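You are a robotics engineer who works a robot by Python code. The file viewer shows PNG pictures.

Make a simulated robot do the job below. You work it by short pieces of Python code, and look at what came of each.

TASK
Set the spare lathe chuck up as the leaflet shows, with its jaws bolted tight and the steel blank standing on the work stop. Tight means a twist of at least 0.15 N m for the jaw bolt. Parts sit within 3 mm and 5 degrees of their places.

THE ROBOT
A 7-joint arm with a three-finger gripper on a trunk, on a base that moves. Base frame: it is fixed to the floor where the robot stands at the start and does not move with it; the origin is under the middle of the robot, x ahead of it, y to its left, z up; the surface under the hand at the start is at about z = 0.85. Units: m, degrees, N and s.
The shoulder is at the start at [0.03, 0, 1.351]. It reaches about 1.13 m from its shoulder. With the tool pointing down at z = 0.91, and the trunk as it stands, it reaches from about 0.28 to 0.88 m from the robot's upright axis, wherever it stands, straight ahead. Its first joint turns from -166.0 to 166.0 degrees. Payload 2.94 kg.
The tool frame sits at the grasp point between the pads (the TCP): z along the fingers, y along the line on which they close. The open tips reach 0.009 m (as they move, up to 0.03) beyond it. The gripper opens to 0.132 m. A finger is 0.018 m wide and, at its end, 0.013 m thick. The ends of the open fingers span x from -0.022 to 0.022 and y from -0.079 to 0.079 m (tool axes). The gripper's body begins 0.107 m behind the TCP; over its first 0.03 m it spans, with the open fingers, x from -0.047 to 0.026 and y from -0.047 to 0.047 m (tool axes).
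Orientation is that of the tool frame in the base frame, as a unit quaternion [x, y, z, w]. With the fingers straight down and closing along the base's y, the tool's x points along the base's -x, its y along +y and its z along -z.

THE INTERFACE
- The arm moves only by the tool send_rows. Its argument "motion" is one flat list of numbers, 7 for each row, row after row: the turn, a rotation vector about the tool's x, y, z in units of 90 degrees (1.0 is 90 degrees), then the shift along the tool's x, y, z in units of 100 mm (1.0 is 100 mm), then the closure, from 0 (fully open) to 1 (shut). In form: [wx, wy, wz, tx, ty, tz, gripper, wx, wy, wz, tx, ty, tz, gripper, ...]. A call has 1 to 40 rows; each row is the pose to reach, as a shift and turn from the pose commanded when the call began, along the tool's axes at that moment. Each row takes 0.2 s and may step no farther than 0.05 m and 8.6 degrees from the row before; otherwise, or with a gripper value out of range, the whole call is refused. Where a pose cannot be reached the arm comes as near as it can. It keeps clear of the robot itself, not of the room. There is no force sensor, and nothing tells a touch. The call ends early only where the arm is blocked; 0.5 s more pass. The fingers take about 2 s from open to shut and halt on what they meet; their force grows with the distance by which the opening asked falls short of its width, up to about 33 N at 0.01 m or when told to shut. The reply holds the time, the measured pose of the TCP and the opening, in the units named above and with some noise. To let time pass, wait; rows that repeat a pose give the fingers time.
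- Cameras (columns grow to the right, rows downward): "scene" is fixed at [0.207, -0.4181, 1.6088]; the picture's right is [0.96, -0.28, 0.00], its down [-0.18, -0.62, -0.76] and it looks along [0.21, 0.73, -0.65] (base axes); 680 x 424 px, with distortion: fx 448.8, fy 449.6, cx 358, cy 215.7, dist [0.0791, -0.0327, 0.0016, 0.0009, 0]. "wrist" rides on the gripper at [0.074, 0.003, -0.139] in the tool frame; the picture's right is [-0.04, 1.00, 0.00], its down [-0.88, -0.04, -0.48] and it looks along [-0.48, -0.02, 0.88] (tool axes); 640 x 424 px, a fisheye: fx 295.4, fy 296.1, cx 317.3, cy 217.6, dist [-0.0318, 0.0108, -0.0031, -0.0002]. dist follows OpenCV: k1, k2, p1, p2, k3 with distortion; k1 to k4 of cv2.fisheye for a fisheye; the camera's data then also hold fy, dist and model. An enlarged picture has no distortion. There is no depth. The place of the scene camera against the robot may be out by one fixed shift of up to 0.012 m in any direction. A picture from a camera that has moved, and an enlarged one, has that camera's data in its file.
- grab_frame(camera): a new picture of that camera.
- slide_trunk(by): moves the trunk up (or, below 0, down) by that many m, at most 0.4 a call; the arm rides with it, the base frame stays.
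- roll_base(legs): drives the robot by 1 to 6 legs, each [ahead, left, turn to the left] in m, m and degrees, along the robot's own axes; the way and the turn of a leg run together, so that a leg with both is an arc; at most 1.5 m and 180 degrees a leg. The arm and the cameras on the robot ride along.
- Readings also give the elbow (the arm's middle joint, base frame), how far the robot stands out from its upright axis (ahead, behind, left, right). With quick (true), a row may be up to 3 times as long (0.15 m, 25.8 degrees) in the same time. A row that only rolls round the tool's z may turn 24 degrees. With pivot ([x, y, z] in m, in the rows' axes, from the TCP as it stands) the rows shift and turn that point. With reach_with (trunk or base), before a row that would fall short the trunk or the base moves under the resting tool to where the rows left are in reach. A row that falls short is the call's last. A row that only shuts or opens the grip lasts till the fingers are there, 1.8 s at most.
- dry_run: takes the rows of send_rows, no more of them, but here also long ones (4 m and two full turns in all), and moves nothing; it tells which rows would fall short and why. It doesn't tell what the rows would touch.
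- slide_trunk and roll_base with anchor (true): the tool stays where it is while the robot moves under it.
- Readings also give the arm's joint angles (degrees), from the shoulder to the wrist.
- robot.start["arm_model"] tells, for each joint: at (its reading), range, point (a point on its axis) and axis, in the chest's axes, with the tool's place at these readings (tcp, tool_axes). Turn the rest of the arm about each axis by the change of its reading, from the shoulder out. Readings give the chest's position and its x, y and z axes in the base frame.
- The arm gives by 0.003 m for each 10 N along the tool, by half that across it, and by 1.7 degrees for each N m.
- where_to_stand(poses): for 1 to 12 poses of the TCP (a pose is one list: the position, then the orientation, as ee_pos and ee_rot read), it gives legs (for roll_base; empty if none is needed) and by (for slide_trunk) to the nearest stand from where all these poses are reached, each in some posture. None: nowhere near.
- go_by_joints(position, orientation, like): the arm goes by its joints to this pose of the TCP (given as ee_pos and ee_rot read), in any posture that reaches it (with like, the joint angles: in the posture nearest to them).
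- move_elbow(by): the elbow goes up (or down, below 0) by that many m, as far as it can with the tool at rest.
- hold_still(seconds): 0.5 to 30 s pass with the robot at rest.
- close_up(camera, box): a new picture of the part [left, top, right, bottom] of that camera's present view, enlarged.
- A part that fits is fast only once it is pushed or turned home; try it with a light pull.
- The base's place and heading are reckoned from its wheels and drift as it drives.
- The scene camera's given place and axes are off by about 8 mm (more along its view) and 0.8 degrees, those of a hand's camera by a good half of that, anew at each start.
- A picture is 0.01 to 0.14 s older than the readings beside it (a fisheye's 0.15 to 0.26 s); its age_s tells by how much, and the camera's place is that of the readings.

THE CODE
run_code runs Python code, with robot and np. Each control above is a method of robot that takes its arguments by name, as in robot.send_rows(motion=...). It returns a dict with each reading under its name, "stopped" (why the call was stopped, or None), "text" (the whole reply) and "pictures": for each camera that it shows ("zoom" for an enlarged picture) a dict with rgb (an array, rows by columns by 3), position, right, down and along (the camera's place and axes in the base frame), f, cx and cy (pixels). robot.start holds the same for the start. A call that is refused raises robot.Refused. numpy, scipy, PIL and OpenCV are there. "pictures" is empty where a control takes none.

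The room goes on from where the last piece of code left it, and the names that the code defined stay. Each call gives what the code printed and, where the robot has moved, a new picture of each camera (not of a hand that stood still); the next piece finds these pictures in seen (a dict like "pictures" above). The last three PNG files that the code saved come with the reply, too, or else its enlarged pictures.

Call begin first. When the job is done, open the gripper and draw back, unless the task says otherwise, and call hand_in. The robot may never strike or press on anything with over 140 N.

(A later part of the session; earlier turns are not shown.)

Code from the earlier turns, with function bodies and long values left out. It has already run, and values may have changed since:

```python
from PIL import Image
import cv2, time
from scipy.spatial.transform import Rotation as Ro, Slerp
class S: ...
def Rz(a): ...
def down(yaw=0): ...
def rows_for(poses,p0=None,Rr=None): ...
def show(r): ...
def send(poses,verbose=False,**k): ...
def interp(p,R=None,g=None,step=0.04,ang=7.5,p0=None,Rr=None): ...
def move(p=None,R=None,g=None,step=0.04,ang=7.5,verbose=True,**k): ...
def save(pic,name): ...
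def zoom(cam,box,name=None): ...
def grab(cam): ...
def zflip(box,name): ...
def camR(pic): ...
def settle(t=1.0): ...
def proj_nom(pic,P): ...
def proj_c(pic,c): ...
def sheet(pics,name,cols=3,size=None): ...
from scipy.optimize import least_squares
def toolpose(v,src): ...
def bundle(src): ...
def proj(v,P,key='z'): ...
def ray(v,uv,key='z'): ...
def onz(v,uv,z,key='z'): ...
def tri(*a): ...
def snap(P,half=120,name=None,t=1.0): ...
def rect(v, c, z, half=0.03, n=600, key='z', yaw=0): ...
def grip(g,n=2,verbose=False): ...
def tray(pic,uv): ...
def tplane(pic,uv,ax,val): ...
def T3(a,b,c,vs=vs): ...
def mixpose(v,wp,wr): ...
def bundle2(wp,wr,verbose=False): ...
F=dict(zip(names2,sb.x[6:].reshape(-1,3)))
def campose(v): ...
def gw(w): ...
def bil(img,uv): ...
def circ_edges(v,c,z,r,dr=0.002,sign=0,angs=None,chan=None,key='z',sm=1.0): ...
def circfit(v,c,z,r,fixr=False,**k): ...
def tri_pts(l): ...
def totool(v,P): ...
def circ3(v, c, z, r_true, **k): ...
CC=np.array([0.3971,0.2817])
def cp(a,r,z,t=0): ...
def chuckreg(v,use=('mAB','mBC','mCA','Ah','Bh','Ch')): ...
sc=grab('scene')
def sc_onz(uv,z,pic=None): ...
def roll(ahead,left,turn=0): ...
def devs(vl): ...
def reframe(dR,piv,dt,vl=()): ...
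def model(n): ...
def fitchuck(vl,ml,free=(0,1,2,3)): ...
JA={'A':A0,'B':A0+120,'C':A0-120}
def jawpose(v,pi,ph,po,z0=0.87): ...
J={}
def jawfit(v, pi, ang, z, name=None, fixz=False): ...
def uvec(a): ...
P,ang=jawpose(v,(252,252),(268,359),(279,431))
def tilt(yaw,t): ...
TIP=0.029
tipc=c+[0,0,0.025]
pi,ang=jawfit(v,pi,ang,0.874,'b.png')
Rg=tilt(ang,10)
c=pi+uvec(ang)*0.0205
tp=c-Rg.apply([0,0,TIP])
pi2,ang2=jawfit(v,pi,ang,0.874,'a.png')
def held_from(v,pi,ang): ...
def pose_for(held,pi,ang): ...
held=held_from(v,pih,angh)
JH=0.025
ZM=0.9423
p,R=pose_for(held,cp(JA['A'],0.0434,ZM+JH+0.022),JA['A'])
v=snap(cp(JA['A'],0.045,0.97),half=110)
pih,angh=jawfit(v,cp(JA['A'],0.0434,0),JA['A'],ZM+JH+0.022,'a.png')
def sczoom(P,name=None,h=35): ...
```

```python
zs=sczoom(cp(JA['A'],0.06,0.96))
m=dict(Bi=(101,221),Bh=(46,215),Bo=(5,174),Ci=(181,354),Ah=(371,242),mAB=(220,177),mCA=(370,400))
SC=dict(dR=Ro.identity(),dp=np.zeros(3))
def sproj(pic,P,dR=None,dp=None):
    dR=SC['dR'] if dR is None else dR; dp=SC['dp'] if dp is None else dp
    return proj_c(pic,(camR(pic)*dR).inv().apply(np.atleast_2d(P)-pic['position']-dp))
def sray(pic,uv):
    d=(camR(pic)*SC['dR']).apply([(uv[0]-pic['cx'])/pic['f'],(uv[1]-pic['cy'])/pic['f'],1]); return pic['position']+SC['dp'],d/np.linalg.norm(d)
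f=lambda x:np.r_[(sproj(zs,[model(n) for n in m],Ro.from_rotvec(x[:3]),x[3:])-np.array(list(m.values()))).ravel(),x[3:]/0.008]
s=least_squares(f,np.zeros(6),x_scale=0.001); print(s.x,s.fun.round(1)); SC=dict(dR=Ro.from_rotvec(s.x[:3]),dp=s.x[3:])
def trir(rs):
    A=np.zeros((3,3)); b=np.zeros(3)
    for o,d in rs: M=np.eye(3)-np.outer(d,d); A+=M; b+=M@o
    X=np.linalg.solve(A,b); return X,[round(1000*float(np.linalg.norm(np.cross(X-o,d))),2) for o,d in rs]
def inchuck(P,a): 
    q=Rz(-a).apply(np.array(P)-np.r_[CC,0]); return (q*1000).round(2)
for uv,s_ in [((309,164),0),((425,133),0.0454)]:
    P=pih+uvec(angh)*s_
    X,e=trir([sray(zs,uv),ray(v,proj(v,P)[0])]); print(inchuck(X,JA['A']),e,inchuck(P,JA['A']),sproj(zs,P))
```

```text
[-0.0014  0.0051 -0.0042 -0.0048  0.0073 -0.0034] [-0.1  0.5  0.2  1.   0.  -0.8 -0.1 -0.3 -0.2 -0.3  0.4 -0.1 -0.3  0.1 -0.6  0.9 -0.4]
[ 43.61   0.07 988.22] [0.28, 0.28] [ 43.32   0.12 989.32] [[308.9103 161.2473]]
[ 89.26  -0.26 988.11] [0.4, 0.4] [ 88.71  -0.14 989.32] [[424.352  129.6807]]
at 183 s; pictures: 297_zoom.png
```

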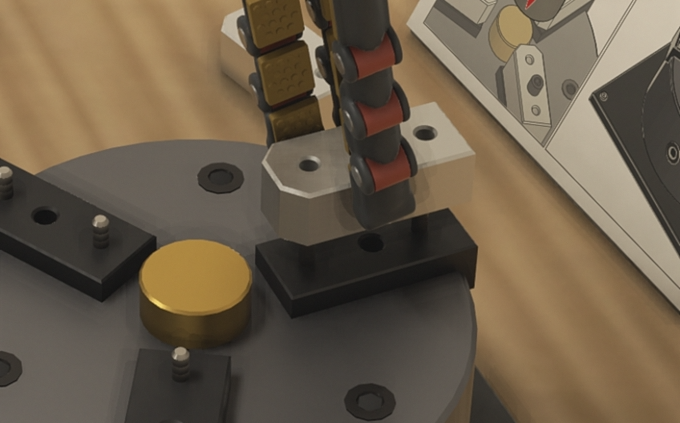

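```python
o,d=ray(v,(319.5,289)); u=uvec(JA['A']); t=((np.r_[CC,0]+u*(0.0436-0.0143)-o)@u)/(d@u); print('nose bottom',o+d*t)
held=held_from(v,cp(JA['A'],0.0437,0.9884,0.0),6.85)
def lower_jaw(held,a,zs,regs=('mAB','mBC','mCA')):
    for z in zs:
        p,R=pose_for(held,cp(a,0.0434,z),a); move(p,R,step=0.002,verbose=False)
        v=snap(cp(a,0.045,z-0.01),half=110,t=0.5)
        pih,angh=jawfit(v,cp(a,0.0434,0),a,z,'a.png')
        print(z,'in tool',totool(v,pih),'dev',devs([v])[0].round(2))
        chuckreg(v,regs)
    return v
v=lower_jaw(held,JA['A'],[0.979,0.975,0.971],('mAB','mCA'))
sczoom(cp(JA['A'],0.06,0.96),'b.png');
```

```text
nose bottom [0.4261 0.2856 0.9641]
jaw: inner [0.4374 0.2872 0.9826] ang 6.83 L 45.39 mid 26.60 r [np.float64(3.34), np.float64(5.33), np.float64(4.1)] e [np.float64(0.07), np.float64(0.07), np.float64(0.19)]
0.979 in tool [ 0.0185 -0.0001  0.0109] dev [ 1.62 -5.48  0.63 -0.09  0.02 -0.41]
mAB [ 0.17 -0.22] 9.0 0.09
mCA [ 0.14 -0.84] 9.03 0.09
jaw: inner [0.4415 0.2873 0.9728] ang 6.92 L 45.45 mid 26.84 r [np.float64(4.45), np.float64(5.52), np.float64(3.46)] e [np.float64(0.14), np.float64(0.1), np.float64(0.06)]
0.975 in tool [ 0.0155 -0.0003  0.0173] dev [ 2.25 -4.97  0.69 -0.21 -0.06 -0.28]
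mAB [-0.59  0.01] 9.01 0.07
mCA [-0.39 -0.8 ] 9.04 0.08
jaw: inner [0.4414 0.2873 0.9691] ang 6.78 L 44.56 mid 25.82 r [np.float64(4.34), np.float64(4.54), np.float64(3.39)] e [np.float64(0.12), np.float64(0.06), np.float64(0.07)]
0.971 in tool [ 0.0156 -0.0003  0.0169] dev [ 1.59 -4.91  0.26 -0.12 -0.17 -0.41]
mAB [-0.2   0.56] 9.06 0.07
mCA [-0.13 -0.53] 9.07 0.07
at 188 s; pictures: scene, wrist, a.png, b.png
```

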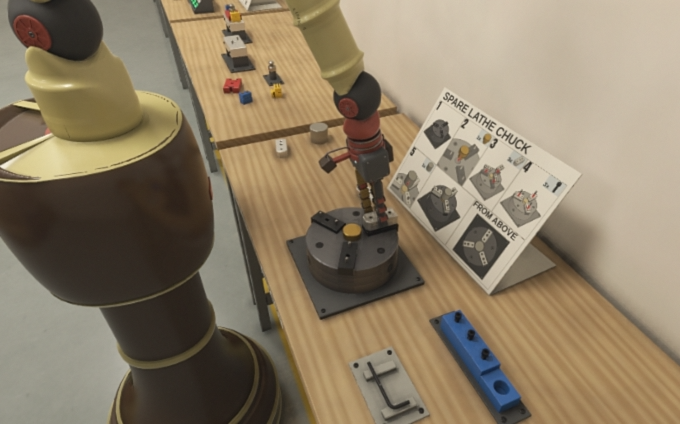

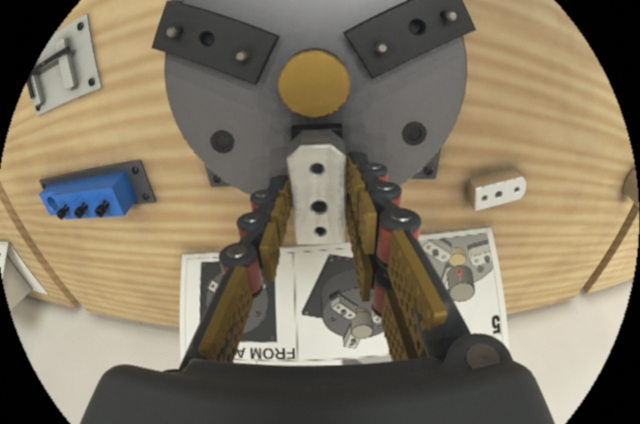

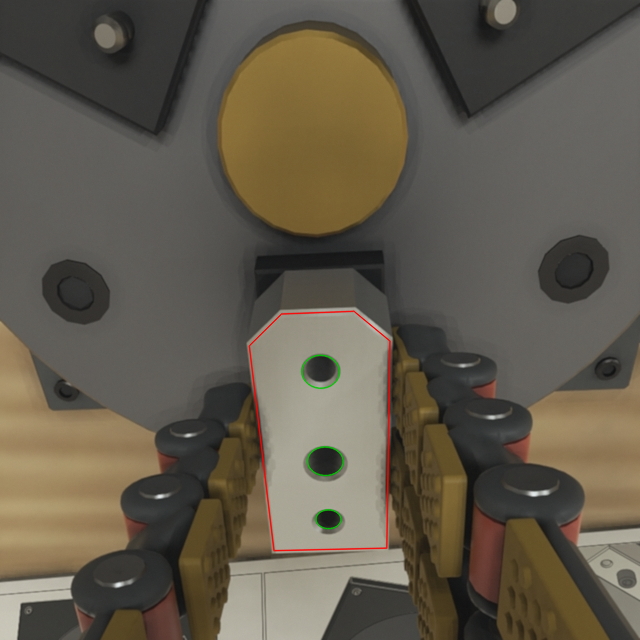

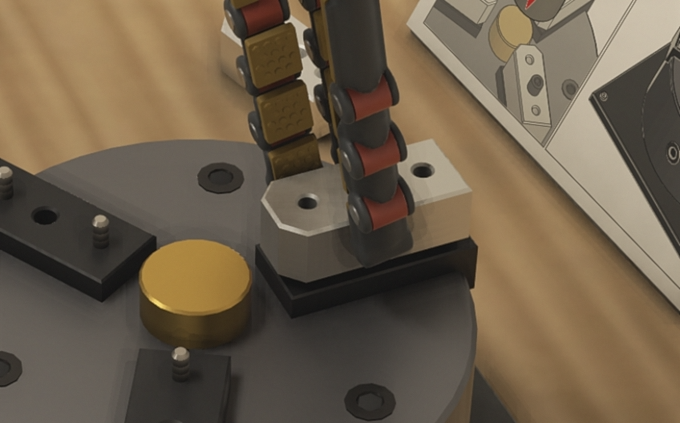

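```python
JH=0.024
p,R=pose_for(held,cp(JA['A'],0.0434,0.965),JA['A']); move(p,R,step=0.002)
v=snap(cp(JA['A'],0.045,0.96),half=110,t=0.5); print(devs([v]))
grip(gw(0.048),4,True)
move(S.p+[0,0,0.05],step=0.012,verbose=False)
v=snap(cp(JA['A'],0.06,0.96),half=90,t=0.6)
pih,angh=jawfit(v,cp(JA['A'],0.0434,0),JA['A'],ZM+JH,'a.png',fixz=True); print(inchuck(pih,JA['A']))
zs=sczoom(cp(JA['A'],0.06,0.96),'b.png'); print(sproj(zs,[cp(JA['A'],r_,ZM+JH) for r_ in (0.0434,0.0696,0.0888)]))
```

```text
t 189.3 pos [0.4558, 0.2831, 0.9856] rot [-0.056, 0.995, 0.001, 0.088] w 0.032 stop None J [25.0, 16.0, 50.8, 86.9, 15.8, 17.9, -46.1]
[[ 2.2418 -5.4576  2.4578 -0.0462 -0.1985 -0.3858]]
t 191.4 pos [0.4552, 0.2831, 0.9828] rot [-0.056, 0.995, 0.001, 0.087] w 0.0478 stop None J [24.9, 16.3, 50.8, 86.7, 15.9, 17.9, -46.1]
jaw: inner [0.4404 0.2871 0.9663] ang 6.79 L 45.39 mid 26.19 r [np.float64(3.4), np.float64(4.56), np.float64(3.49)] e [np.float64(0.03), np.float64(0.05), np.float64(0.06)]
[ 43.67  -0.08 966.3 ]
[[307.6535 210.6718]
 [373.4923 191.9786]
 [421.0589 178.4733]]
at 194 s; pictures: scene, wrist, a.png, b.png
```

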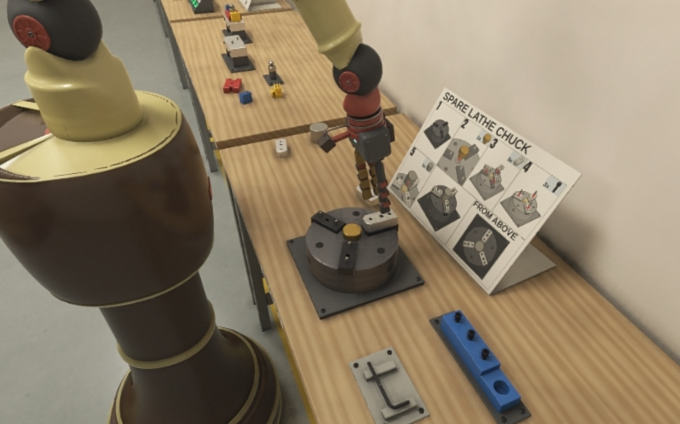

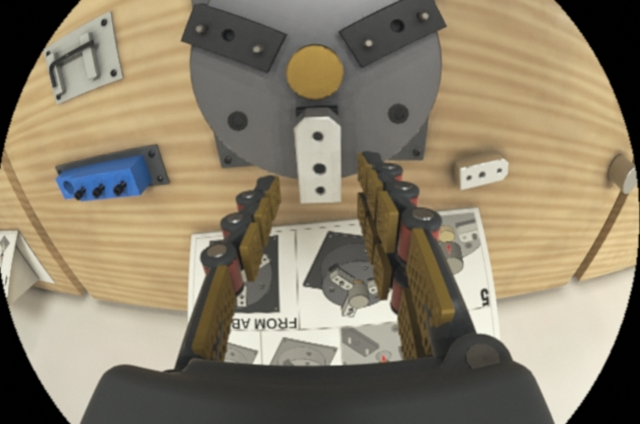

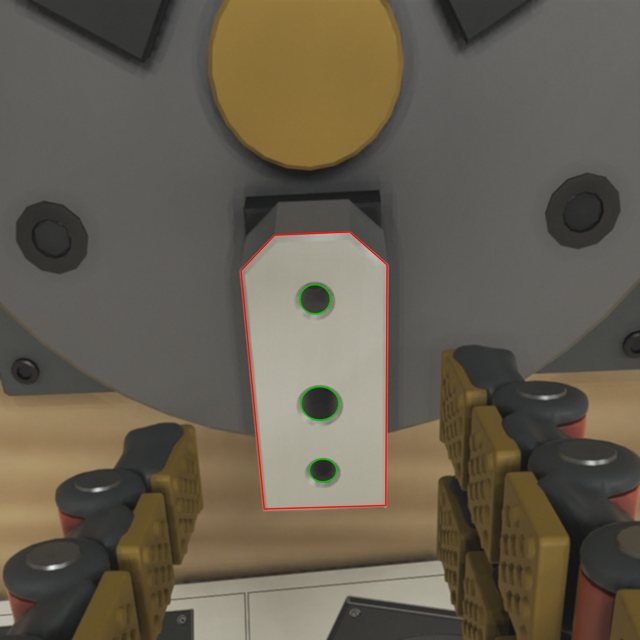

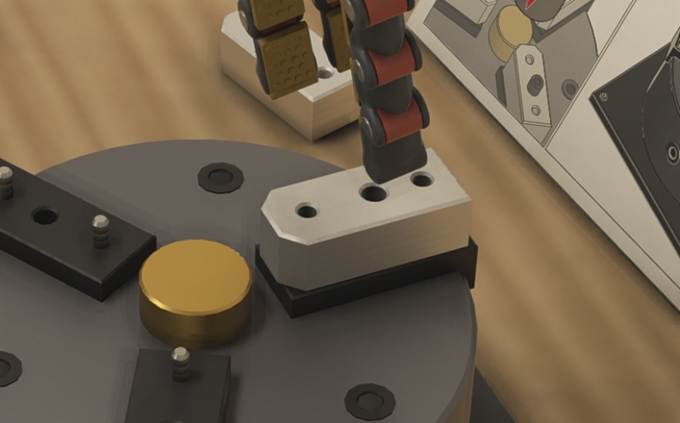

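```python
P,ang=J[2]; c=P[0]+uvec(ang)*0.0216
move([0.43,0.35,1.06],down(20),g=gw(0.056),verbose=False)
move([c[0],c[1],1.0],down(ang),verbose=False)
move([c[0],c[1],0.94],step=0.02)
v=snap(c,half=85); pi,ang=jawfit(v,P[0],ang,0.8735,'a.png',fixz=True)
```

```text
t 199.8 pos [0.3226, 0.7857, 0.9409] rot [-0.666, 0.746, -0.002, -0.003] w 0.0555 stop None J [-37.9, 18.9, 51.1, 91.0, -0.8, 19.0, -45.0]
jaw: inner [0.3156 0.7687 0.8735] ang 84.00 L 45.60 mid 26.72 r [np.float64(3.35), np.float64(5.14), np.float64(4.35)] e [np.float64(0.03), np.float64(0.15), np.float64(0.07)]
at 201 s; pictures: scene, wrist, a.png
```

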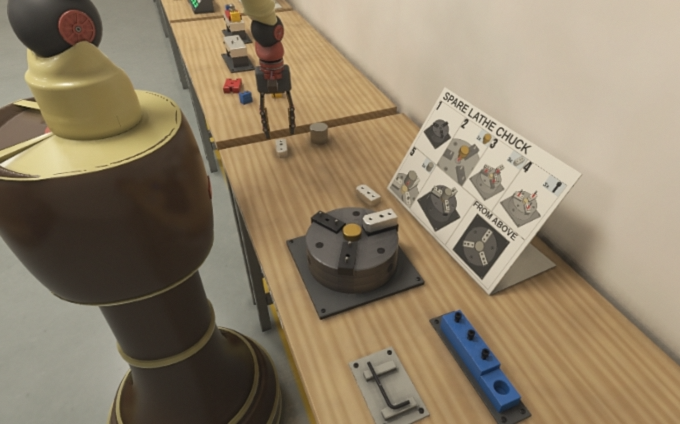

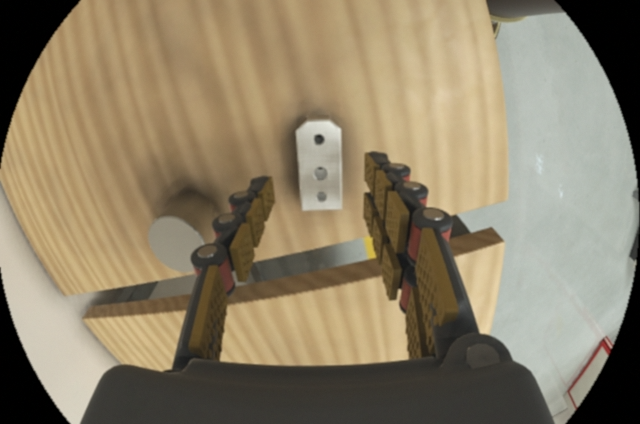

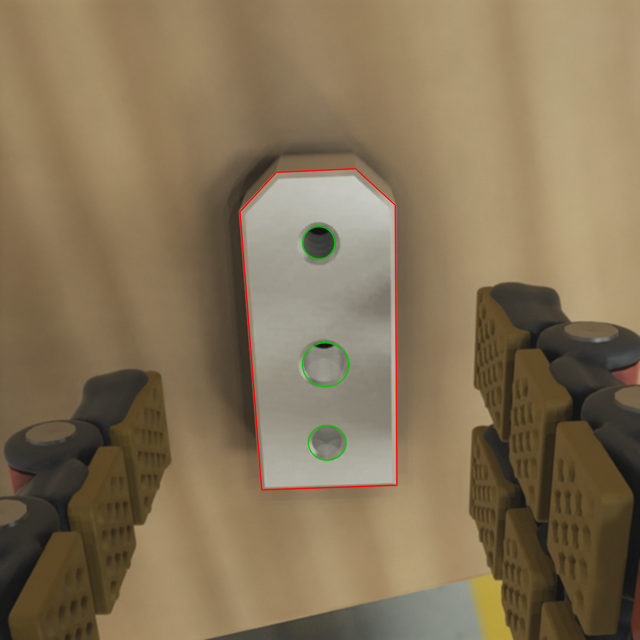

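```python
from scipy.optimize import minimize
from scipy.ndimage import map_coordinates
def jawmodel():
    P=[];N=[]
    a=np.radians(np.arange(0,360,10)); cs=np.c_[np.cos(a),np.sin(a),0*a]
    for s,r in [(0,0.0034),(0.0262,0.0045),(0.0454,0.0034)]:
        P+=[cs*r+[s,0,-0.001],cs*(r+0.001)+[s,0,0]]; N+=[cs,cs]
    out=np.array([(-.0143,.008),(-.0143,-.008),(-.0068,-.016),(.0576,-.016),(.0576,.016),(-.0068,.016)])
    for i in range(6):
        p,q=out[i],out[(i+1)%6]; d=q-p; L=np.linalg.norm(d); n=np.array([d[1],-d[0],0])/L
        t=np.linspace(0.1,0.9,max(3,int(L/0.0015)))[:,None]; e=np.c_[p+d*t,np.zeros(len(t))]
        P+=[e+[0,0,-0.001],e-n*0.001]; N+=[np.tile(n,(len(t),1))]*2
    return np.vstack(P),np.vstack(N)
JM=jawmodel()
def edgefit(v,M,p0,ang,fixz=False,fixa=False,sms=(3,1.3),cap=3.0):
    g=v['z']['rgb'].astype(np.float32).mean(2); pc,Rc=campose(v); Ri=Rc.inv().as_matrix(); p0=np.array(p0,float)
    rayd=(p0-pc)/(p0-pc)[2]; x=np.zeros(4)
    def par(x): return p0+np.array([x[0],x[1],0])*1e-3+(0 if fixz else rayd*x[2]*3e-3),ang+(0 if fixa else x[3])
    for sm in sms:
        b=cv2.GaussianBlur(g,(0,0),sm); gy,gx=np.gradient(b)
        def sc_(x):
            p,a=par(x); R=Rz(a).as_matrix(); P=M[0]@R.T+p; Nn=M[1]@R.T; Tn=np.c_[-Nn[:,1],Nn[:,0],Nn[:,2]]
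            uv=proj_c(v['z'],(P-pc)@Ri.T); t=proj_c(v['z'],(P+Tn*1e-4-pc)@Ri.T)-uv; t/=np.linalg.norm(t,axis=1)[:,None]
            c=[uv[:,1],uv[:,0]]; gg=np.abs(map_coordinates(gx,c,order=1)*t[:,1]-map_coordinates(gy,c,order=1)*t[:,0])
            return -np.log1p(gg/cap).mean()
        s=minimize(sc_,x,method='Nelder-Mead',options=dict(initial_simplex=np.vstack([x,x+np.eye(4)*0.15*sm]),xatol=0.005,fatol=1e-6)); x=s.x
    return par(x)+(-s.fun,)
def overlay(v,M,p,a,name):
    im=v['z']['rgb'].copy()
    for u in proj(v,Rz(a).apply(M[0])+p): cv2.circle(im,(int(u[0]*16),int(u[1]*16)),10,(255,0,0),-1,cv2.LINE_AA,4)
    Image.fromarray(im).save(name)
def jawfit2(v,pi,ang,z,name=None,fixz=False):
    p,a,s=edgefit(v,JM,[pi[0],pi[1],z],ang,fixz)
    print('jaw',p,'ang %.2f score %.3f'%(a,s),'tool',totool(v,p))
    if name: overlay(v,JM,p,a,name)
    return p,a
pi,ang=jawfit2(v,pi,ang,0.8735)
c=pi+uvec(ang)*0.0216
move([c[0],c[1],0.8735-0.014+TIP],down(ang),step=0.01)
v=snap([c[0],c[1],0.874],half=90,t=0.6); pi2,ang2=jawfit2(v,pi,ang,0.8735,'a.png')
if np.linalg.norm((pi2-pi)[:2])<0.003:
    grip(gw(0.02),4,True)
    move(S.p+[0,0,0.012],step=0.004,verbose=False); move(S.p+[0,0,0.06],step=0.02)
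    v=snap(S.p-[0,0,0.015],half=90); 
    pih,angh=jawfit2(v,pi2,ang2,pi2[2]+0.072,'b.png')
```

```text
jaw [0.3157 0.7688 0.8735] ang 83.94 score 1.352 tool [0.0216 0.0005 0.0667]
t 202.8 pos [0.3228, 0.7848, 0.8888] rot [-0.666, 0.746, -0.002, -0.003] w 0.0555 stop None J [-37.9, 25.1, 52.8, 87.0, -0.9, 15.0, -44.9]
jaw [0.3155 0.7695 0.8743] ang 83.96 score 1.319 tool [0.0208 0.0001 0.0143]
t 205.2 pos [0.3215, 0.7845, 0.8875] rot [-0.667, 0.745, -0.003, -0.002] w 0.032 stop None J [-37.9, 25.0, 52.8, 87.1, -0.9, 15.1, -45.0]
t 207.5 pos [0.3227, 0.7853, 0.9618] rot [-0.667, 0.745, -0.003, -0.002] w 0.032 stop None J [-37.9, 15.6, 50.6, 92.5, -0.7, 21.2, -45.2]
jaw [0.3158 0.7703 0.9462] ang 84.00 score 1.179 tool [ 0.02   -0.      0.0144]
at 209 s; pictures: scene, wrist, a.png, b.png
```

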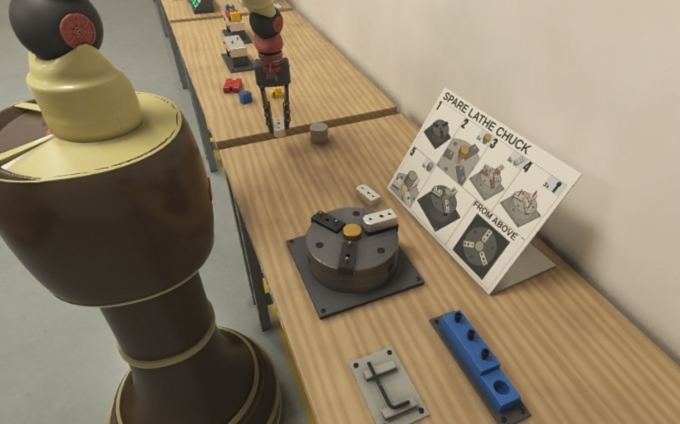

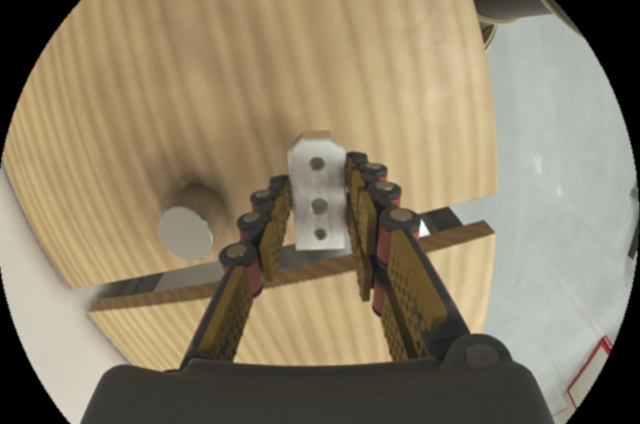

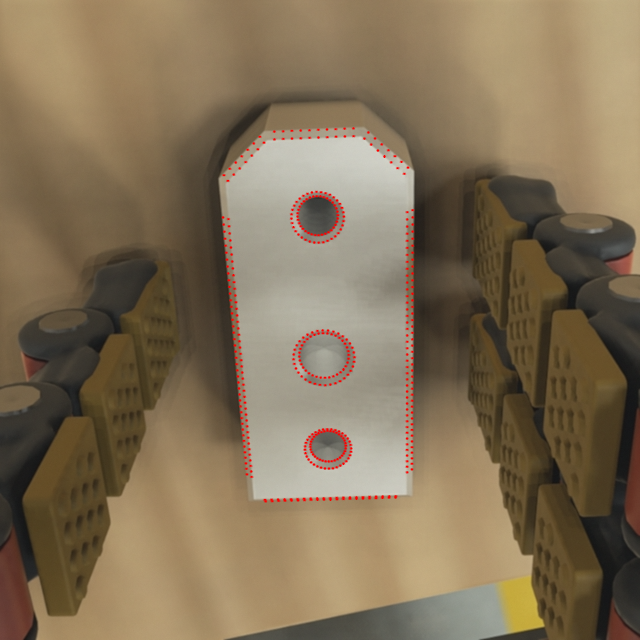

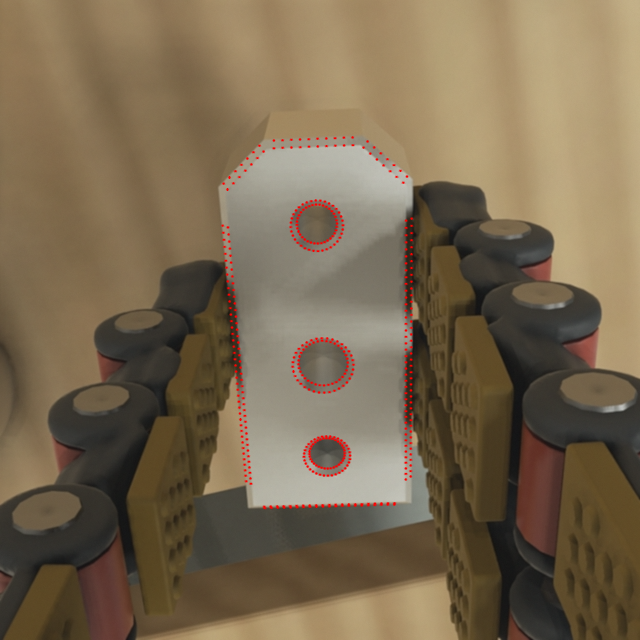

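```python
held=held_from(v,pih,angh)
def reg2(v,use):
    o=[]
    for n in use:
        P=model(n)
        if n[0]=='m': X,r,e=circfit(v,P,P[2],0.009,sign=1,dr=0.0015)
        elif n=='S': pass
        else: X,r,e=circfit(v,P,P[2],0.002,sign=-1,dr=0.001)
        o.append((X-P)[:2]); print('  ',n,((X-P)[:2]*1000).round(2),round(r*1000,2),round(e,2))
    return np.array(o)
move([0.33,0.70,1.05],verbose=False)
a=JA['B']
p,R=pose_for(held,cp(a,0.0434,ZM+JH+0.07),a); move(p,R,verbose=False)
p,R=pose_for(held,cp(a,0.0434,ZM+JH+0.018),a); move(p,R,step=0.012)
v=snap(cp(a,0.035,0.97),half=125)
pih,angh=jawfit2(v,cp(a,0.0434,0),a,ZM+JH+0.018,'a.png'); print(inchuck(pih,a),devs([v]))
reg2(v,('mAB','mBC','Ci'))
zs=sczoom(cp(a,0.06,0.96),'b.png'); print(sproj(zs,[pih,pih+uvec(angh)*0.0454]))
```

```text
t 214.7 pos [0.3612, 0.3279, 1.0003] rot [0.893, -0.449, 0.002, 0.002] w 0.032 stop None J [22.0, 9.0, 49.2, 99.7, -0.5, 21.6, -148.2]
jaw [0.3707 0.3163 0.9839] ang 127.26 score 1.667 tool [ 0.0199 -0.0001  0.0148]
[ 43.49   0.09 983.87] [[ 2.3743 -4.3751  1.3189 -0.0114  0.1838 -0.191 ]]
   mAB [-0.01 -0.43] 8.95 0.07
   mBC [-0.41 -0.78] 8.96 0.08
   Ci [-0.39 -1.17] 2.03 0.04
[[382.492  181.3771]
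 [284.7074 133.4975]]
at 216 s; pictures: scene, wrist, a.png, b.png
```

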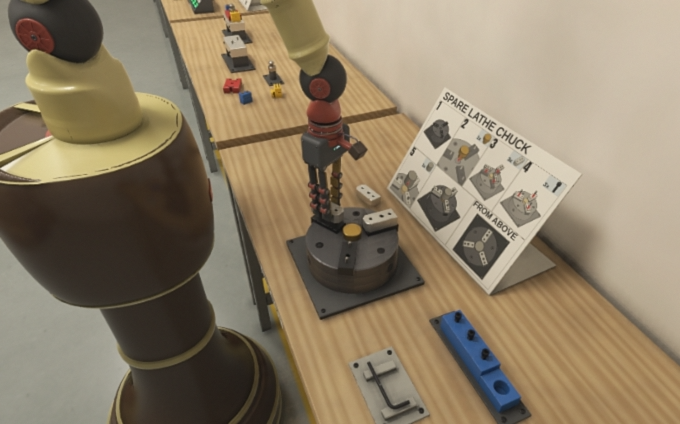

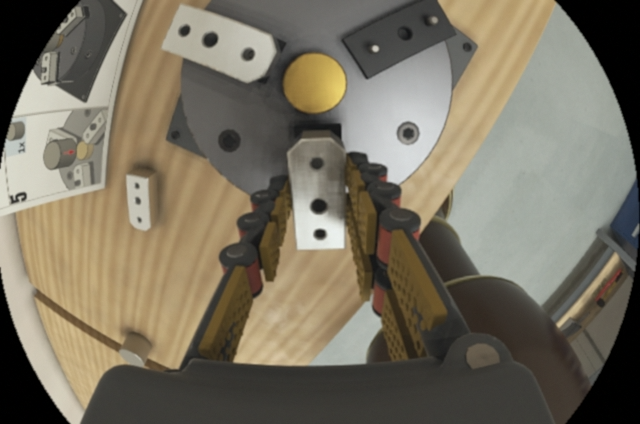

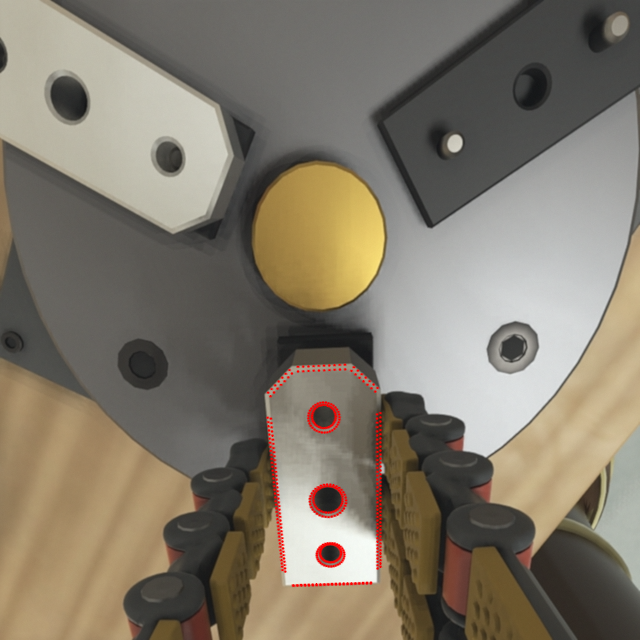

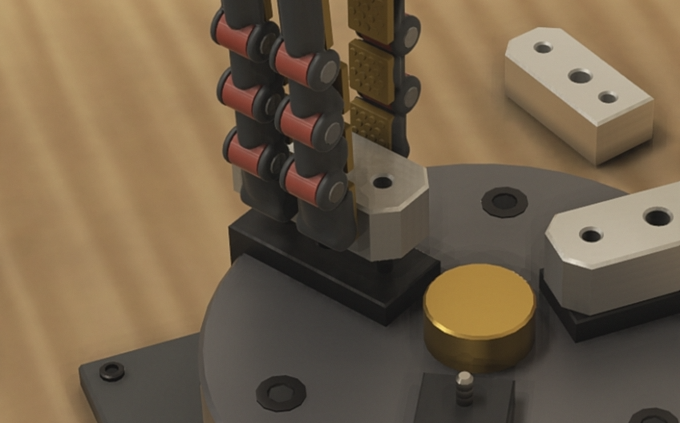

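```python
def lower_jaw(held,a,zs,regs,corr):
    for z in zs:
        p,R=pose_for(held,cp(a,0.0434,z)+np.r_[corr,0],a); move(p,R,step=0.002,verbose=False)
        v=snap(cp(a,0.035,z-0.015),half=125,t=0.5)
        pih,angh=jawfit2(v,cp(a,0.0434,0),a,z,'a.png')
        d=devs([v])[0]; print(z,'dev',d.round(2)); reg2(v,regs)
        if d[2]>3.5 or totool(v,pih)[2]<held[0][2]-0.002: print('blocked?'); return v,False
    return v,True
held=held_from(v,pih,angh)
v,ok=lower_jaw(held,a,[0.978,0.974,0.970,0.9652],('mAB','mBC'),np.array([-0.0002,-0.0005]))
zs=sczoom(cp(a,0.06,0.96),'b.png'); print(sproj(zs,cp(a,0.0434,ZM+JH)))
```

```text
jaw [0.3707 0.3157 0.9782] ang 127.25 score 1.671 tool [ 0.02   -0.0001  0.0146]
0.978 dev [ 2.21 -4.26  0.37  0.03 -0.    0.08]
   mAB [0.62 0.5 ] 8.99 0.1
   mBC [-0.12 -0.2 ] 8.99 0.08
jaw [0.3707 0.3157 0.9743] ang 127.17 score 1.627 tool [ 0.02   -0.0001  0.0145]
0.974 dev [ 2.94 -4.83  0.68  0.03  0.01  0.03]
   mAB [0.26 0.63] 8.98 0.08
   mBC [-0.53  0.07] 8.99 0.08
jaw [0.3707 0.3157 0.9703] ang 127.18 score 1.673 tool [ 0.02   -0.      0.0145]
0.97 dev [ 2.62 -5.7   0.82  0.01 -0.04  0.07]
   mAB [0.23 0.62] 9.01 0.09
   mBC [-0.41  0.05] 8.96 0.07
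jaw [0.3707 0.3157 0.9655] ang 127.26 score 1.654 tool [ 0.02   -0.      0.0145]
0.9652 dev [ 2.48 -5.87  4.29 -0.08  0.05  0.17]
   mAB [-0.49 -0.51] 8.88 0.08
   mBC [ 0.45 -0.13] 8.86 0.08
blocked?
[[384.085  218.7891]]
at 221 s; pictures: scene, wrist, a.png, b.png
```

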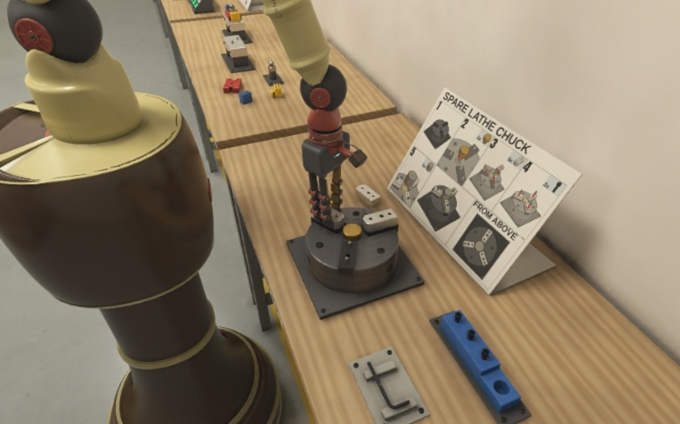

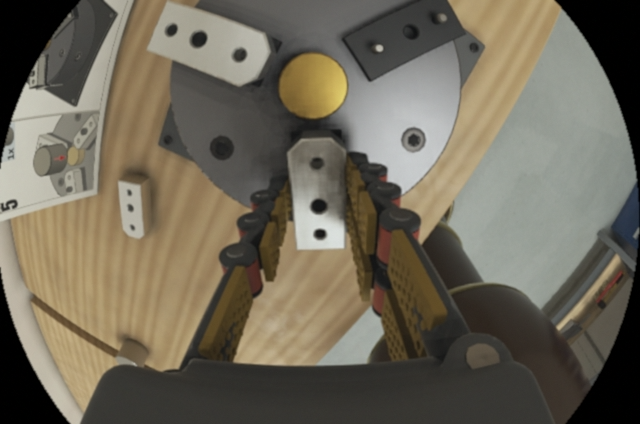

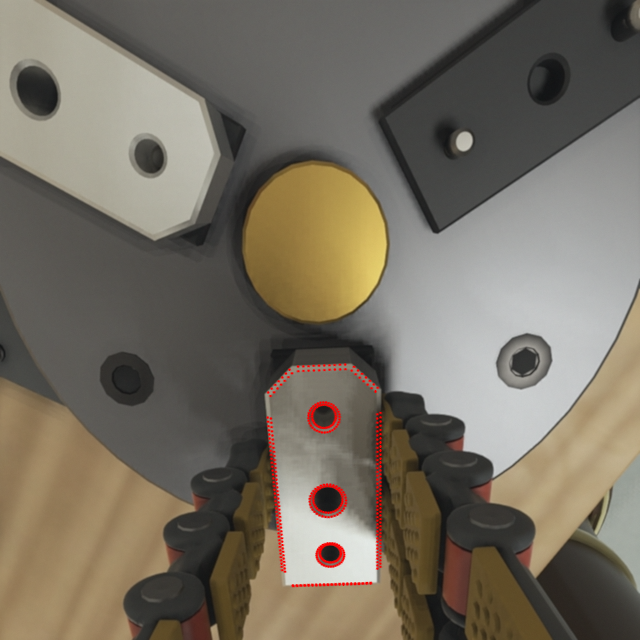

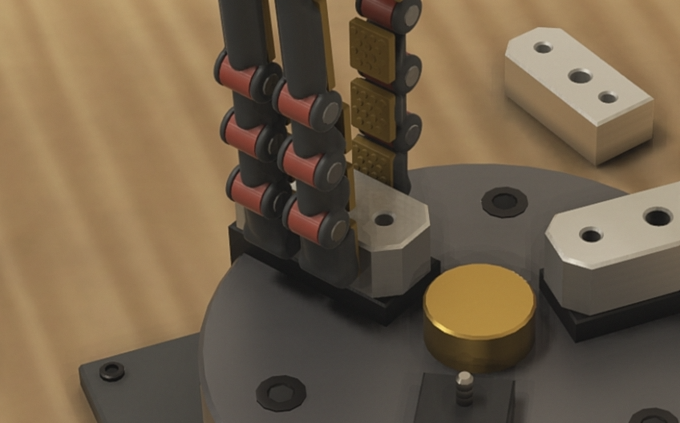

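```python
move(S.p+[0,0,0.0015],verbose=False)
grip(gw(0.048),4,True)
move(S.p+[0,0,0.06],step=0.012,verbose=False)
zs=sczoom(cp(0,0.0,0.96),'b.png',h=40)
P,ang=J[1]; c=P[0]+uvec(ang)*0.0216
move([0.40,0.40,1.06],down(30),g=gw(0.054),verbose=False,ang=8)
move([c[0],c[1],1.02],down(ang),verbose=False,ang=8)
move([c[0],c[1],0.94],step=0.02)
v=snap([c[0],c[1],0.874],half=85); pi,ang=jawfit2(v,P[0],ang,0.8735,'a.png')
```

```text
t 222.7 pos [0.3619, 0.3267, 0.9823] rot [0.892, -0.451, 0.002, 0.002] w 0.0477 stop None J [22.1, 11.1, 50.1, 98.5, -0.7, 20.0, -147.8]
t 232.7 pos [0.5063, 0.4949, 0.9403] rot [0.56, 0.829, -0.003, 0.0] w 0.0538 stop None J [0.0, 27.8, 44.2, 81.3, -0.6, 26.7, 68.6]
jaw [0.4938 0.5185 0.8739] ang -68.17 score 1.218 tool [ 0.0217 -0.0007  0.066 ]
at 234 s; pictures: scene, wrist, b.png, a.png
```

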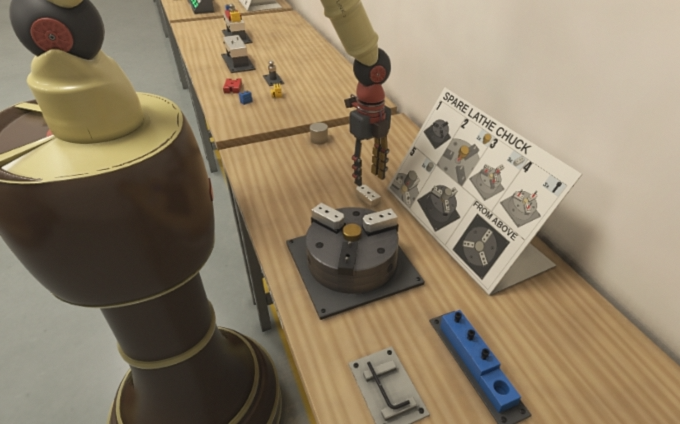

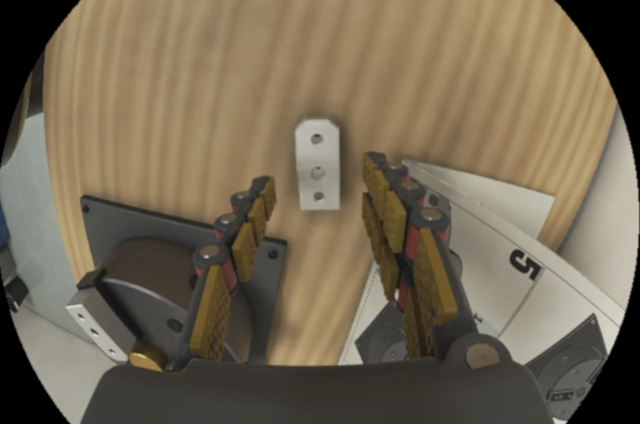

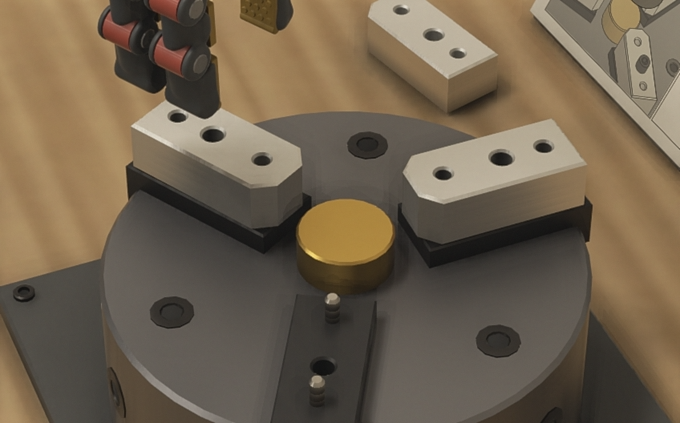

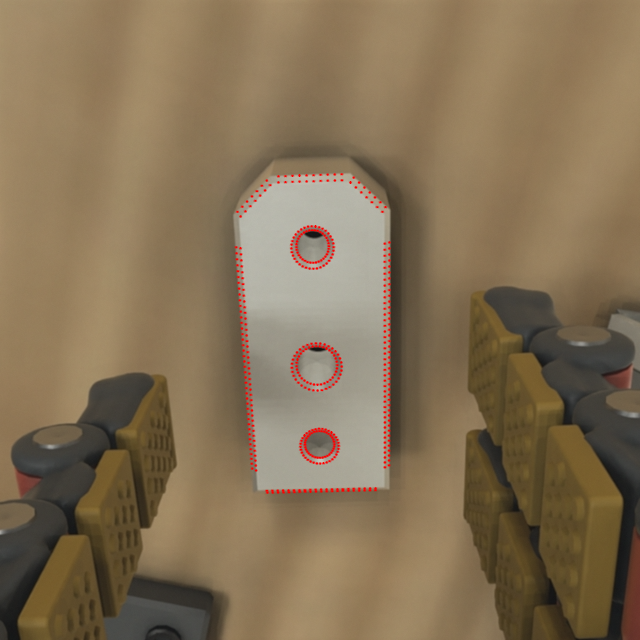

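```python
c=pi+uvec(ang)*0.0216
move([c[0],c[1],0.8735-0.013+TIP],down(ang),step=0.01)
v=snap([c[0],c[1],0.874],half=90,t=0.6); pi2,ang2=jawfit2(v,pi,ang,0.8735,'a.png')
if np.linalg.norm((pi2-pi)[:2])<0.003:
    grip(gw(0.02),4,True)
    move(S.p+[0,0,0.012],step=0.004,verbose=False); move(S.p+[0,0,0.06],step=0.02)
    v=snap(S.p-[0,0,0.015],half=90); 
    pih,angh=jawfit2(v,pi2,ang2,pi2[2]+0.072,'a.png'); held=held_from(v,pih,angh)
    move([0.49,0.48,1.06],verbose=False)
    a=JA['C']
    p,R=pose_for(held,cp(a,0.0434,ZM+JH+0.08),a); move(p,R,verbose=False)
    p,R=pose_for(held,cp(a,0.0434,ZM+JH+0.018),a); move(p,R,step=0.012)
    v=snap(cp(a,0.035,0.97),half=125)
    pih,angh=jawfit2(v,cp(a,0.0434,0),a,ZM+JH+0.018,'a.png'); print(inchuck(pih,a),devs([v]))
    o=reg2(v,('mCA','mBC'))
    zs=sczoom(cp(a,0.06,0.96),'b.png'); print(sproj(zs,[pih,pih+uvec(angh)*0.0262,pih+uvec(angh)*0.0454]))
```

```text
t 235.5 pos [0.5047, 0.4932, 0.8902] rot [0.56, 0.829, -0.003, 0.0] w 0.0538 stop None J [0.1, 33.3, 45.4, 78.0, -0.7, 23.2, 68.5]
jaw [0.4943 0.5192 0.8746] ang -68.18 score 1.198 tool [0.0221 0.0008 0.0148]
t 237.8 pos [0.5052, 0.4927, 0.8901] rot [0.563, 0.826, -0.004, 0.0] w 0.0319 stop None J [0.1, 33.4, 45.3, 77.9, -0.8, 23.4, 69.2]
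t 240.2 pos [0.5037, 0.494, 0.9613] rot [0.563, 0.826, -0.004, -0.001] w 0.0319 stop None J [0.0, 25.6, 43.5, 82.7, -0.7, 28.2, 69.1]
jaw [0.4934 0.5191 0.9459] ang -68.22 score 1.164 tool [ 0.0223 -0.0002  0.0155]
t 246.9 pos [0.3743, 0.2144, 1.0002] rot [0.836, 0.549, -0.005, -0.004] w 0.0319 stop None J [33.1, 16.2, 44.5, 91.4, -0.6, 28.4, 80.9]
jaw [0.3801 0.2416 0.9838] ang -113.00 score 1.464 tool [ 0.0222 -0.0003  0.016 ]
[ 43.53  -0.11 983.75] [[ 2.03   -6.2649  0.3696  0.0733  0.274  -0.2871]]
   mCA [-0.67  0.38] 8.98 0.08
   mBC [-1.77  0.78] 9.03 0.07
[[355.2534 131.7458]
 [344.9739 185.131 ]
 [337.1486 225.7714]]
at 248 s; pictures: scene, wrist, a.png, b.png
```

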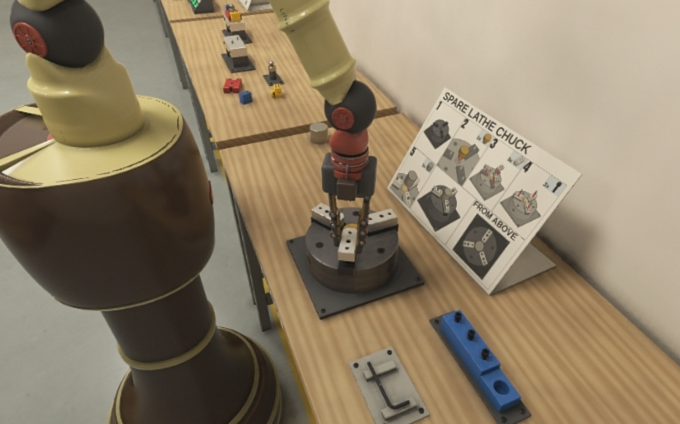

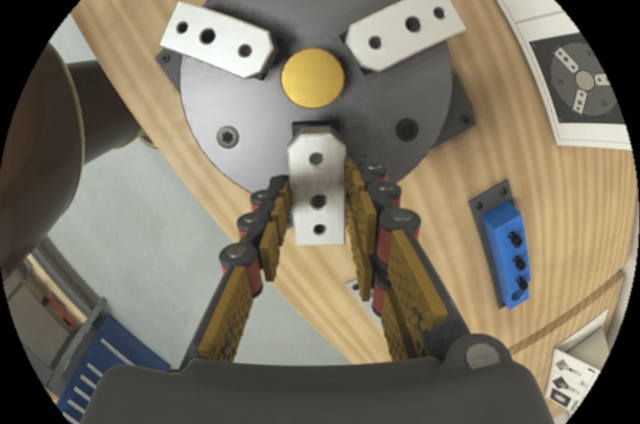

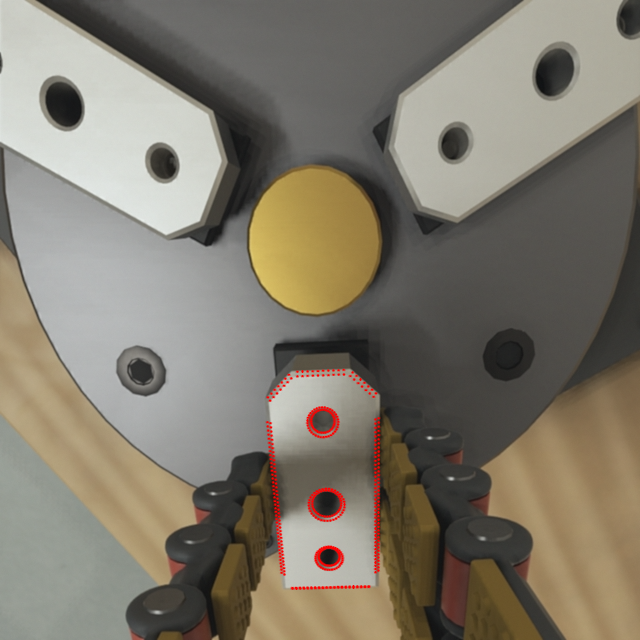

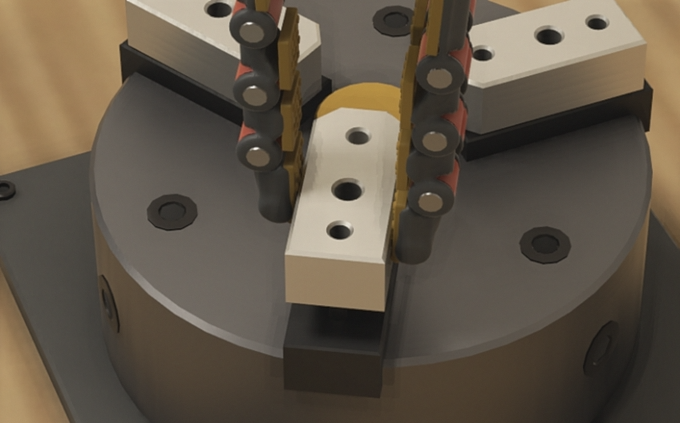

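```python
held=held_from(v,pih,angh)
v,ok=lower_jaw(held,a,[0.981,0.977,0.972,0.9668],('mCA','mBC'),np.array([-0.0009,0.0004]))
zs=sczoom(cp(a,0.06,0.96),'b.png'); print(sproj(zs,[cp(a,r_,ZM+JH) for r_ in (0.0434,0.0696,0.0888)]))
```

```text
jaw [0.3794 0.2421 0.9811] ang -112.95 score 1.546 tool [ 0.0222 -0.0004  0.016 ]
0.981 dev [ 1.22 -5.    1.14 -0.01 -0.07 -0.25]
   mCA [0.59 0.2 ] 8.94 0.09
   mBC [0.06 0.51] 8.98 0.07
jaw [0.3794 0.2421 0.9771] ang -112.88 score 1.519 tool [ 0.0222 -0.0004  0.0159]
0.977 dev [ 0.75 -5.26  1.86 -0.1  -0.2  -0.1 ]
   mCA [-0.03  0.38] 8.92 0.08
   mBC [-0.44  0.43] 8.97 0.06
jaw [0.3795 0.2421 0.9722] ang -112.90 score 1.492 tool [ 0.0223 -0.0003  0.0159]
0.972 dev [ 1.26 -4.41  2.26 -0.07 -0.33 -0.09]
   mCA [-0.22  0.54] 8.94 0.08
   mBC [-0.35  0.58] 8.95 0.1
jaw [0.3795 0.242  0.9668] ang -112.95 score 1.519 tool [ 0.0222 -0.0002  0.016 ]
0.9668 dev [ 2.03 -5.08  1.99 -0.03 -0.17 -0.07]
   mCA [-0.43  0.53] 8.94 0.08
   mBC [-0.77  0.47] 8.96 0.08
[[355.9176 169.1854]
 [346.0543 222.7372]
 [338.5491 263.4855]]
at 254 s; pictures: scene, wrist, a.png, b.png
```

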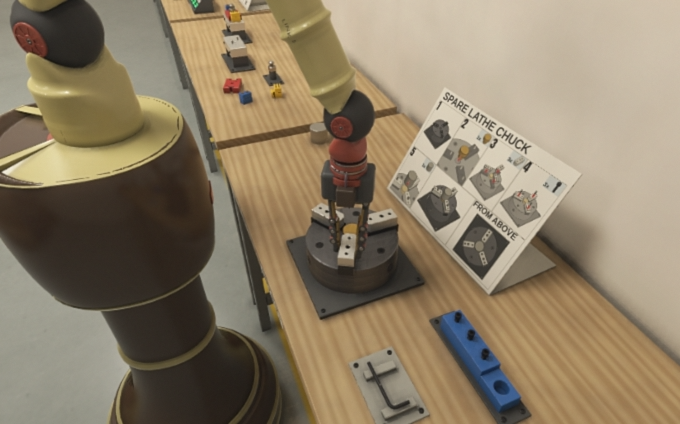

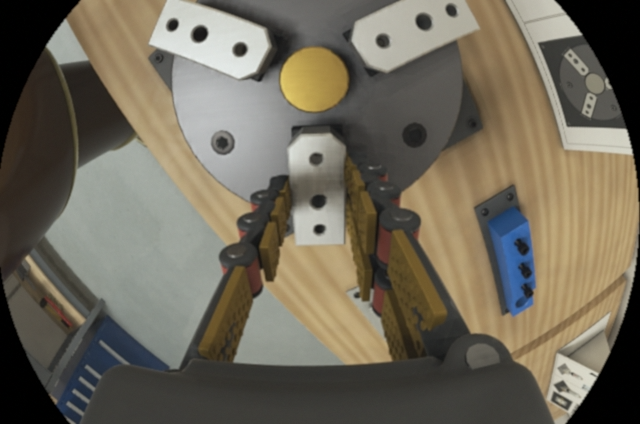

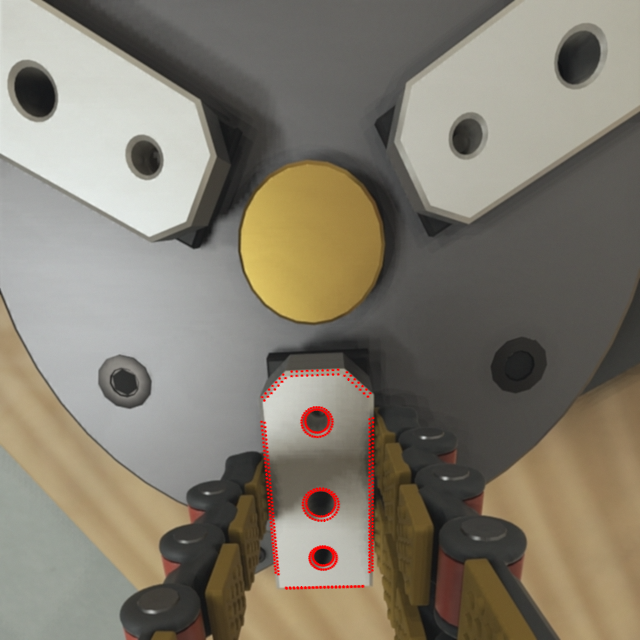

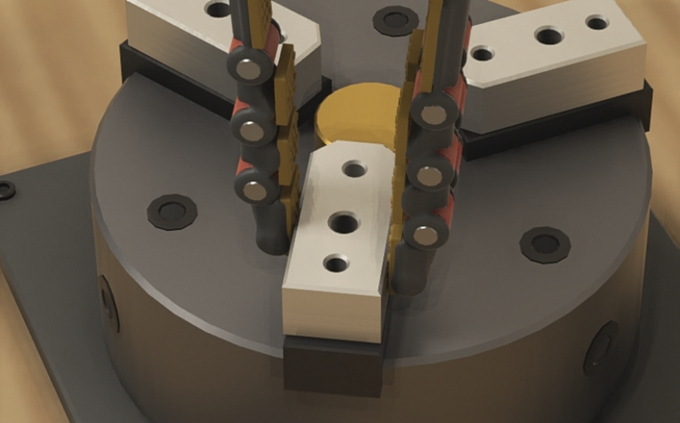

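```python
move(S.p+[0.0005,-0.0002,-0.0012],verbose=False)
grip(gw(0.048),4,True)
move(S.p+[0,0,0.06],step=0.012,verbose=False)
move(cp(0,0,1.04),down(-83),g=gw(0.09),verbose=False)
v=snap(cp(0,0,0.96),half=135,name='a.png')
reg2(v,('mAB','mBC','mCA'))
for k,a in JA.items():
    p,an=jawfit2(v,cp(a,0.0434,0),a,ZM+JH); print(k,inchuck(p,a),an-a)
zs=sczoom(cp(0,0.0,0.96),'b.png',h=40)
move([0.52,0.06,1.04],down(-83),verbose=False)
move([0.537,0.045,0.965],down(-83),g=gw(0.035),step=0.02)
vb=snap(F['b3'],half=55,name='c.png')
```

```text
t 255.9 pos [0.373, 0.2169, 0.9832] rot [0.836, 0.549, -0.004, -0.004] w 0.0477 stop None J [33.1, 17.7, 45.3, 90.6, -0.5, 26.7, 80.7]
   mAB [-0.29 -0.19] 8.82 0.09
   mBC [-0.4  -0.18] 8.94 0.13
   mCA [-0.32 -0.16] 8.97 0.09
jaw [0.4384 0.2885 0.9698] ang 7.03 score 1.280 tool [0.002  0.0418 0.0702]
A [ 41.82   1.56 969.79] -0.17376422702855088
jaw [0.3707 0.3156 0.9658] ang 126.50 score 2.155 tool [ 0.0369 -0.0222  0.0742]
B [ 42.97   0.58 965.76] -0.7051037121368893
jaw [0.3798 0.2431 0.9692] ang -113.31 score 1.879 tool [-0.0362 -0.0217  0.0709]
C [ 42.3   -0.95 969.2 ] -0.5176598392364014
t 264.8 pos [0.5377, 0.0397, 0.966] rot [0.664, 0.748, -0.003, 0.0] w 0.0353 stop None J [37.6, 50.6, 26.6, 53.7, -0.2, 48.7, 45.7]
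at 266 s; pictures: scene, wrist, a.png, b.png, c.png
```

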